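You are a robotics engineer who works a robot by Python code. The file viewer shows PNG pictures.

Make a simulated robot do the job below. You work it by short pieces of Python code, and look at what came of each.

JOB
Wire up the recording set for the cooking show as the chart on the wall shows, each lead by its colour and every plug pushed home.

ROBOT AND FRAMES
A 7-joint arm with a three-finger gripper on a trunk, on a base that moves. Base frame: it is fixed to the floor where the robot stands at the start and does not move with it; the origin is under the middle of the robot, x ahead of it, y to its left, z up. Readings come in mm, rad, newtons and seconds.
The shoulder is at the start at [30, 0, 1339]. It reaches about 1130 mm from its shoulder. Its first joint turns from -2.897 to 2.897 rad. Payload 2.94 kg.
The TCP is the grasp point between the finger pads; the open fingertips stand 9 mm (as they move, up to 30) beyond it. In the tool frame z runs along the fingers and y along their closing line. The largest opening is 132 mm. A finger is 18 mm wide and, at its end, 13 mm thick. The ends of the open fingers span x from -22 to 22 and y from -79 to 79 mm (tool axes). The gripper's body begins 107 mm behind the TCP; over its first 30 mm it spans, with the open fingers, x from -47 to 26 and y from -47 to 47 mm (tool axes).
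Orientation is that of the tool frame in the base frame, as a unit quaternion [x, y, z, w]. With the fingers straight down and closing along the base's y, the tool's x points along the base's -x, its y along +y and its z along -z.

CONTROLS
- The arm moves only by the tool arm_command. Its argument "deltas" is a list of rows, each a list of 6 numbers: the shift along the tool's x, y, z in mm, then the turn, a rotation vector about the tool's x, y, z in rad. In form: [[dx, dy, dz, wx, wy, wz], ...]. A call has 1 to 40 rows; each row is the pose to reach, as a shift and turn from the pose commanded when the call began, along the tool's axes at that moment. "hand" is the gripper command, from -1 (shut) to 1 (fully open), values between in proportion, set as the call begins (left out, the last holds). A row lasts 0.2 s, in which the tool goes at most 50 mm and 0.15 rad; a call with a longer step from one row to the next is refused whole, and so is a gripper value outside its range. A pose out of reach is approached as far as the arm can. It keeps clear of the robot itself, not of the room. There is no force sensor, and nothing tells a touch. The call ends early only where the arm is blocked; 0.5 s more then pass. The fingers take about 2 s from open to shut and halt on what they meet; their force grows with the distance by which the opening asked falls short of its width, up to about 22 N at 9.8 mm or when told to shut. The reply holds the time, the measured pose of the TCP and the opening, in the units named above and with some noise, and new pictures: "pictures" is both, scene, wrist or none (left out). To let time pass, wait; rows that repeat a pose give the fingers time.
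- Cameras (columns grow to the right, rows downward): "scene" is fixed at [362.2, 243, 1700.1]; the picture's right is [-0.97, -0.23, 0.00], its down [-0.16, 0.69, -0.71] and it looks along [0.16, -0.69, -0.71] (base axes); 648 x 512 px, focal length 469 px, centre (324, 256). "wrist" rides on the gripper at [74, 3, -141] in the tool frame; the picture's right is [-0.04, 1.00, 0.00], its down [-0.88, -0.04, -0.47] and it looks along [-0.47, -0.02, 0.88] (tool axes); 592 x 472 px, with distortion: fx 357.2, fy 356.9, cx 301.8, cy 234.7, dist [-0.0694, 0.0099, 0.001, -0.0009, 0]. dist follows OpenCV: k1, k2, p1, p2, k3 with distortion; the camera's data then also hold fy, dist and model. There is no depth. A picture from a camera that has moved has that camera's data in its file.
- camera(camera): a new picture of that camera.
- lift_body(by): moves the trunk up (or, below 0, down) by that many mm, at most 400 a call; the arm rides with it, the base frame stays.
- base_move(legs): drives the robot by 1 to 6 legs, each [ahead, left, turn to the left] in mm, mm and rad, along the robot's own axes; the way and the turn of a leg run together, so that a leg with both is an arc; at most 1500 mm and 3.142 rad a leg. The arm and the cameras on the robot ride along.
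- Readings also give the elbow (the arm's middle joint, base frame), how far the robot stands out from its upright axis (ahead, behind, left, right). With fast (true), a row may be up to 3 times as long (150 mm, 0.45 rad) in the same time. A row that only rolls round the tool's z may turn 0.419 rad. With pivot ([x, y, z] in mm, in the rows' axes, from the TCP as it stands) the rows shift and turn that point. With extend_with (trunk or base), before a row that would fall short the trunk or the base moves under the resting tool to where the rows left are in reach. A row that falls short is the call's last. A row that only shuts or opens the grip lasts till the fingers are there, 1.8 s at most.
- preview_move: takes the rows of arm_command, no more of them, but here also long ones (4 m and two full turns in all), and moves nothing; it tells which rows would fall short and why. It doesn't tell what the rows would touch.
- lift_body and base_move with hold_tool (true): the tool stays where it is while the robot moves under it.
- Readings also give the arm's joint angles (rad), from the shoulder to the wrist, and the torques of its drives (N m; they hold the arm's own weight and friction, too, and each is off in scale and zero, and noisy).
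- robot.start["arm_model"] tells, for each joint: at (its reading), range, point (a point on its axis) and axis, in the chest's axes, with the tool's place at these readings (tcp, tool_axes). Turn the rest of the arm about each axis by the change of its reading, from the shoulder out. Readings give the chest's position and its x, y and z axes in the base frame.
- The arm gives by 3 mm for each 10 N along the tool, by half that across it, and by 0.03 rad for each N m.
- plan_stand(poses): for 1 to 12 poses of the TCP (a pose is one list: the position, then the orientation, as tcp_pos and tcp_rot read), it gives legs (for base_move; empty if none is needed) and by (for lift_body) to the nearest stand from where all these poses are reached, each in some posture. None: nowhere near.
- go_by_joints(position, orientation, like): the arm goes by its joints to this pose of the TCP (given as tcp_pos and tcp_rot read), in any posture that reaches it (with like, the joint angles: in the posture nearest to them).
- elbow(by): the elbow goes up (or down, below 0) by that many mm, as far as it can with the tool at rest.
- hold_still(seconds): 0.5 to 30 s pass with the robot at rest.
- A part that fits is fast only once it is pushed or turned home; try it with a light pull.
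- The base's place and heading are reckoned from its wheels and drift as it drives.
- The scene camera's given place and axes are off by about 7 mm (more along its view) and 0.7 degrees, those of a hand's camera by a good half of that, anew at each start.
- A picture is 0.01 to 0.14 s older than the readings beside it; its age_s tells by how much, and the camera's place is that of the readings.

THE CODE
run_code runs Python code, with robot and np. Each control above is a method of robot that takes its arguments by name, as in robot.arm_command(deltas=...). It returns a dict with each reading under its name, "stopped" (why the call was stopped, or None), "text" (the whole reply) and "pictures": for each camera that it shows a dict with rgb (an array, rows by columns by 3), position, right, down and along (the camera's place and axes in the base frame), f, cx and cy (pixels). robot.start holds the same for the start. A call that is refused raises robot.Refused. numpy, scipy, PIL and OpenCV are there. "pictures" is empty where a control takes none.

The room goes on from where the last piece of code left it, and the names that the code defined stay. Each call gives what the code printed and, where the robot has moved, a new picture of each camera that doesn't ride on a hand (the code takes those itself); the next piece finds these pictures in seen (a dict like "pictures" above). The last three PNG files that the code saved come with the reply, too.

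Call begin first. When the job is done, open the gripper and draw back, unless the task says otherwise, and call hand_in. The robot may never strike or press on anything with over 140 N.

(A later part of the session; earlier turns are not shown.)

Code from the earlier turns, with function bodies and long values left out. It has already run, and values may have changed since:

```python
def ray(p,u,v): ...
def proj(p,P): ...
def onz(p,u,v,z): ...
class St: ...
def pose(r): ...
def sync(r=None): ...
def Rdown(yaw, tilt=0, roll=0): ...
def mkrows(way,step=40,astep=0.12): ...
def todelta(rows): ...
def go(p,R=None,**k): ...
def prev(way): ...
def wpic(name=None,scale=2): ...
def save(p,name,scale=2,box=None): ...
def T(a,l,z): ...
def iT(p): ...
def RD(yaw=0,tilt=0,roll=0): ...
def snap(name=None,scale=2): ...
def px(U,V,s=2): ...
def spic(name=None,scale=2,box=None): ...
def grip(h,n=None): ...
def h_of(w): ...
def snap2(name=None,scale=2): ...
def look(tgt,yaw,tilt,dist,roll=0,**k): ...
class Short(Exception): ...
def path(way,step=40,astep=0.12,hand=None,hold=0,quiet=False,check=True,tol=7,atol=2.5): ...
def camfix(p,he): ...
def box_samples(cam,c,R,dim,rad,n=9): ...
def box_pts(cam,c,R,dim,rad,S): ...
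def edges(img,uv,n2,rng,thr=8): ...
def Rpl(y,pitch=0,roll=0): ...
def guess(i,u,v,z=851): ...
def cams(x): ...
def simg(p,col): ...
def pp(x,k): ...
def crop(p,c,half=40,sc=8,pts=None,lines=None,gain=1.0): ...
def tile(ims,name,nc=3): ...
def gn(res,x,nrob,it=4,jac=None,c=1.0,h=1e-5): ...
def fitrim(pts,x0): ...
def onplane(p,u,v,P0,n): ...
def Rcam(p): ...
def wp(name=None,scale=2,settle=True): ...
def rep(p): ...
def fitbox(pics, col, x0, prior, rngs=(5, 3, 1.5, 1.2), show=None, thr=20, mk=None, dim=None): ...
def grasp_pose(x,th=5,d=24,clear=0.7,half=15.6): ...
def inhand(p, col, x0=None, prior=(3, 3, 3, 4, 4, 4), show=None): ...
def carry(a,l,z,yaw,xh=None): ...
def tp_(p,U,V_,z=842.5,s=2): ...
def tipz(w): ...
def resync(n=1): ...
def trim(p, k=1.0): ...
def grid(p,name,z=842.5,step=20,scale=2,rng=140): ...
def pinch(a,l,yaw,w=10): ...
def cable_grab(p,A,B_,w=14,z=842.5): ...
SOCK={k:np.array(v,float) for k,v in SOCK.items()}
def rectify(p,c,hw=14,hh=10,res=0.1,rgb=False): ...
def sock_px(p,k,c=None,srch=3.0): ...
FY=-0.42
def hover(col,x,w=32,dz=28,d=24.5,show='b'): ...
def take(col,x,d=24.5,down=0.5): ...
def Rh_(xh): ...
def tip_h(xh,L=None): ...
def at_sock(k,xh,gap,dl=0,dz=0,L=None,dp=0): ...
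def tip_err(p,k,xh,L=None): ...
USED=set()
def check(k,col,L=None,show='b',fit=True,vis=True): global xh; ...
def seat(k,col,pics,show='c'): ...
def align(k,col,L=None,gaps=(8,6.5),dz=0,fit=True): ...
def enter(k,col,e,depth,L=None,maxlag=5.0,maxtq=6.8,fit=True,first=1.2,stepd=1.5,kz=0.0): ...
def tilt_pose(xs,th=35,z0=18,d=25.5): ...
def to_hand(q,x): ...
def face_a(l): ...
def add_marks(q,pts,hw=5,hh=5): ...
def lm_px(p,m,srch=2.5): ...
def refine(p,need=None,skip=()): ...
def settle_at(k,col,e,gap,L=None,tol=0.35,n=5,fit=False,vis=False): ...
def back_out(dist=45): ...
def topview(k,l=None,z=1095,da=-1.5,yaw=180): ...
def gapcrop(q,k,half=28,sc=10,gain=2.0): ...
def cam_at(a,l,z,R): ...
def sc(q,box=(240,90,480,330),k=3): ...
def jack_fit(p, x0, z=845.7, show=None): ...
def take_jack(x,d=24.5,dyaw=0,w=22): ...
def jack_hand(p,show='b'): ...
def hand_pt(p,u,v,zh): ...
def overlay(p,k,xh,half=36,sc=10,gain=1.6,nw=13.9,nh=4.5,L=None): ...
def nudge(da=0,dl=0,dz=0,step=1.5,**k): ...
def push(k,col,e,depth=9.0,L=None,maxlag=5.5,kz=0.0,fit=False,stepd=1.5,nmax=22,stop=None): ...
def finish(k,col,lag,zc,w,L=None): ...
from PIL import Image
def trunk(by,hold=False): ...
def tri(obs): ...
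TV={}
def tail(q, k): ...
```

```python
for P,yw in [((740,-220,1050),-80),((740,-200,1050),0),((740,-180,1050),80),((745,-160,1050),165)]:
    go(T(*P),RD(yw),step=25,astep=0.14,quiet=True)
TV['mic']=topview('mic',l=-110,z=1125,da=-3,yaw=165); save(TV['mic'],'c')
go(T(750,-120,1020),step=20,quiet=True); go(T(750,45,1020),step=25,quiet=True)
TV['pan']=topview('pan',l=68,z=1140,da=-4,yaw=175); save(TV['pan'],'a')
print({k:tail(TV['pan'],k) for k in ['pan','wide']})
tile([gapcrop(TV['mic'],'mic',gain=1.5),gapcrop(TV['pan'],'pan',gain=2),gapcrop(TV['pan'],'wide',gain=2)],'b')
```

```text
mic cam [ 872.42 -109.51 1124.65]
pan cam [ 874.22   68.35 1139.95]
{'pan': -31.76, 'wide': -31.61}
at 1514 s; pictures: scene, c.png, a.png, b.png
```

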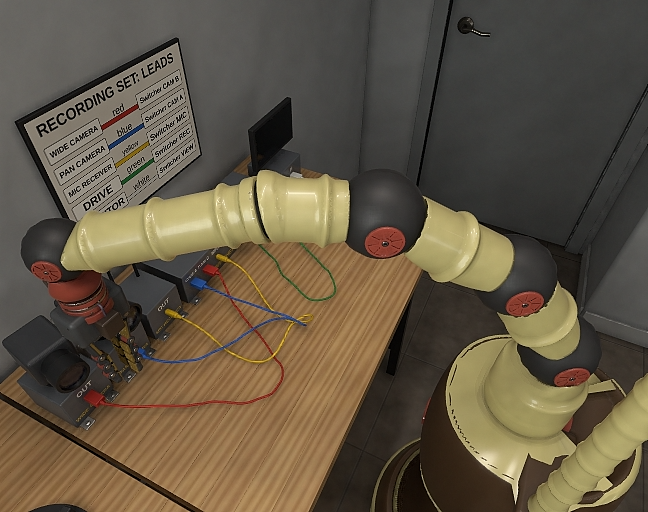

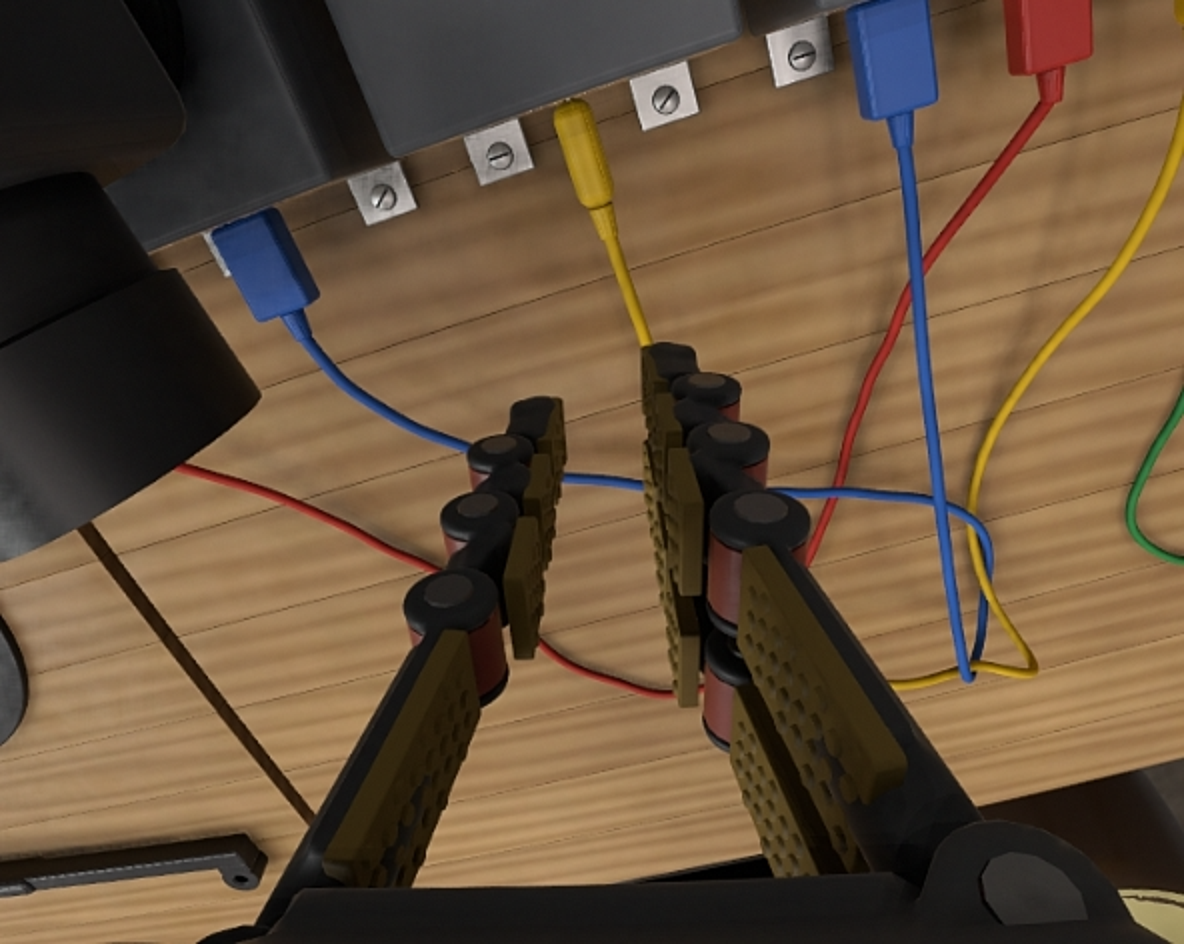

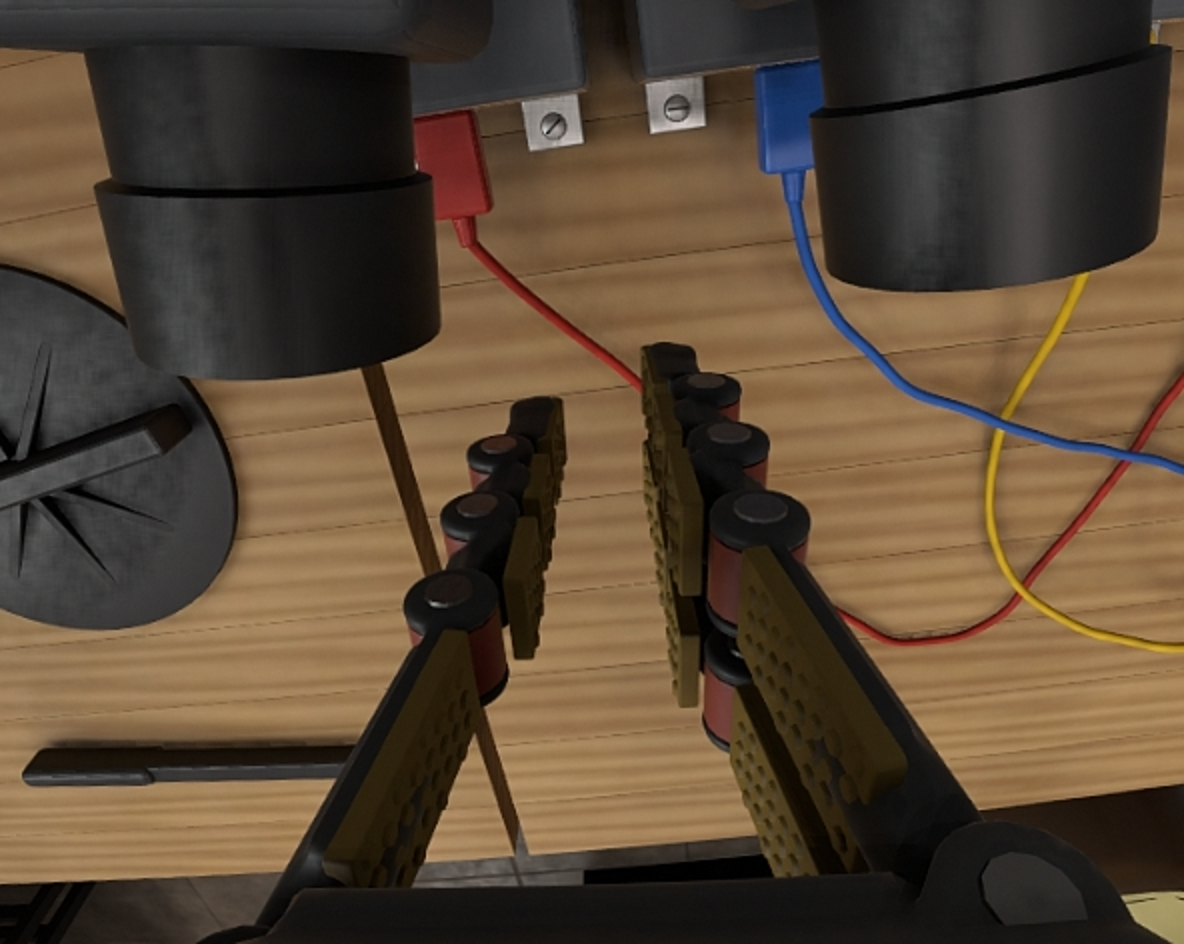

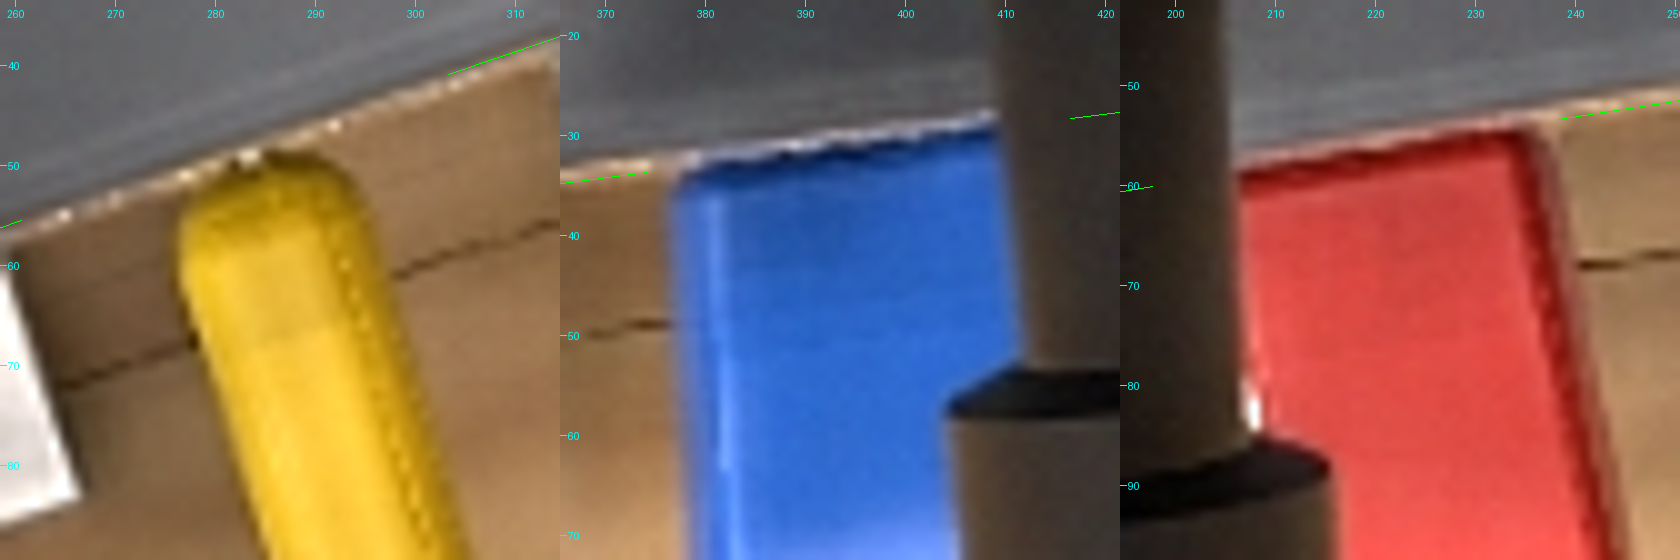

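```python
go(T(700,55,1030),step=20,quiet=True)
go(T(640,-60,1120),RD(90),step=25,astep=0.14,quiet=True)
go(T(600,-260,1200),RD(0),step=25,astep=0.14,quiet=True)
trunk(120); grip(1.0); robot.hold_still(seconds=3)
p=wp(); Image.fromarray(p['rgb']).rotate(180).resize((1184,944),Image.BICUBIC).save('a.png')
s=spic(); Image.fromarray(s['rgb']).crop((0,20,460,480)).resize((1380,1380),Image.LANCZOS).save('b.png'); print(iT(p['tp']),p['w'],USED)
```

```text
width 131.3 None
[ 599.88 -258.8  1320.27] 131.3 {'camA', 'camB', 'VIEW', 'wide', 'mic', 'drive', 'REC', 'pan', 'mon', 'MIC'}
at 1531 s; pictures: scene, a.png, b.png
```

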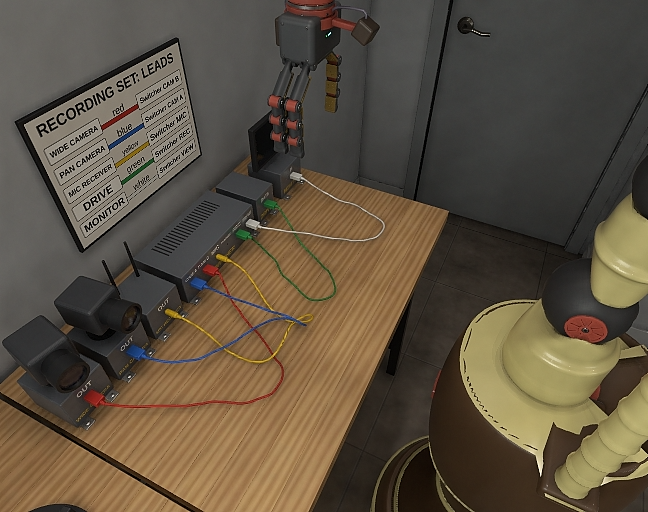

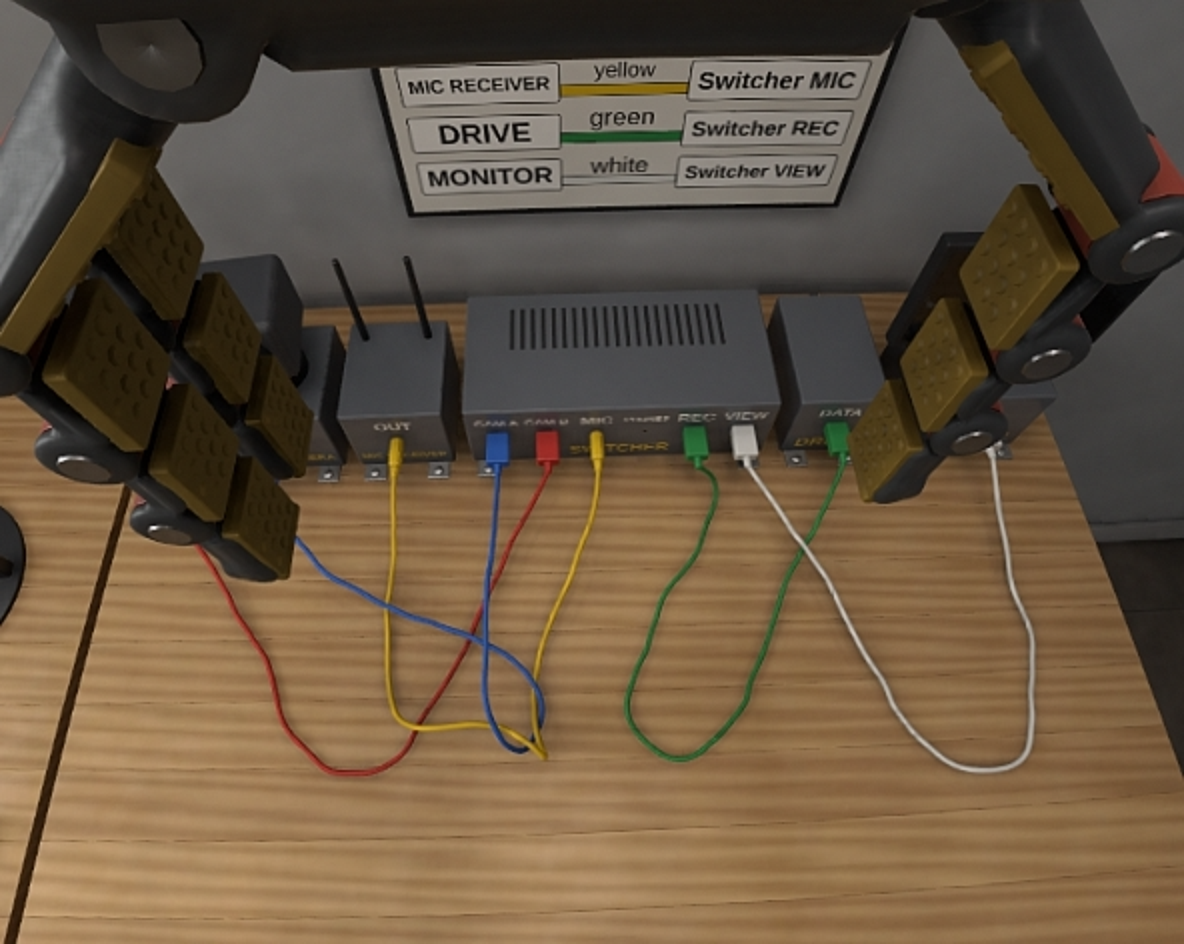

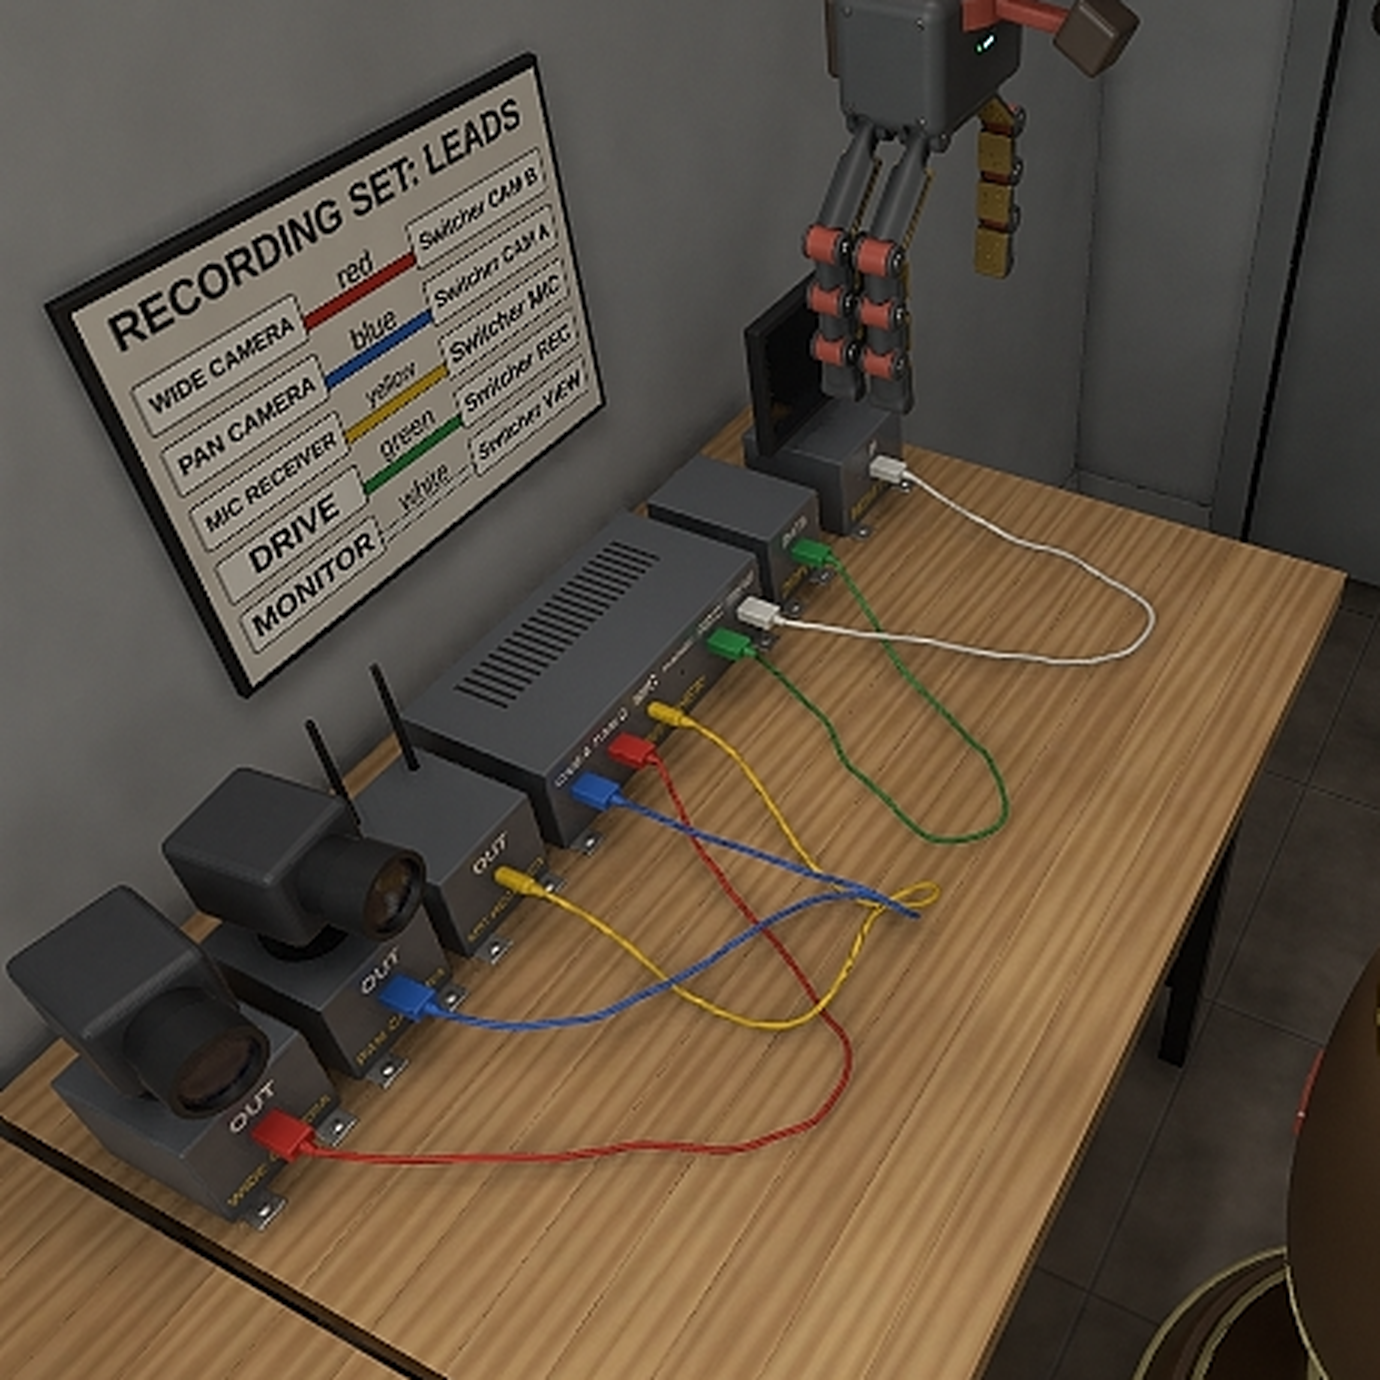

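Request:
hand_in()

```text
Handed in.
```

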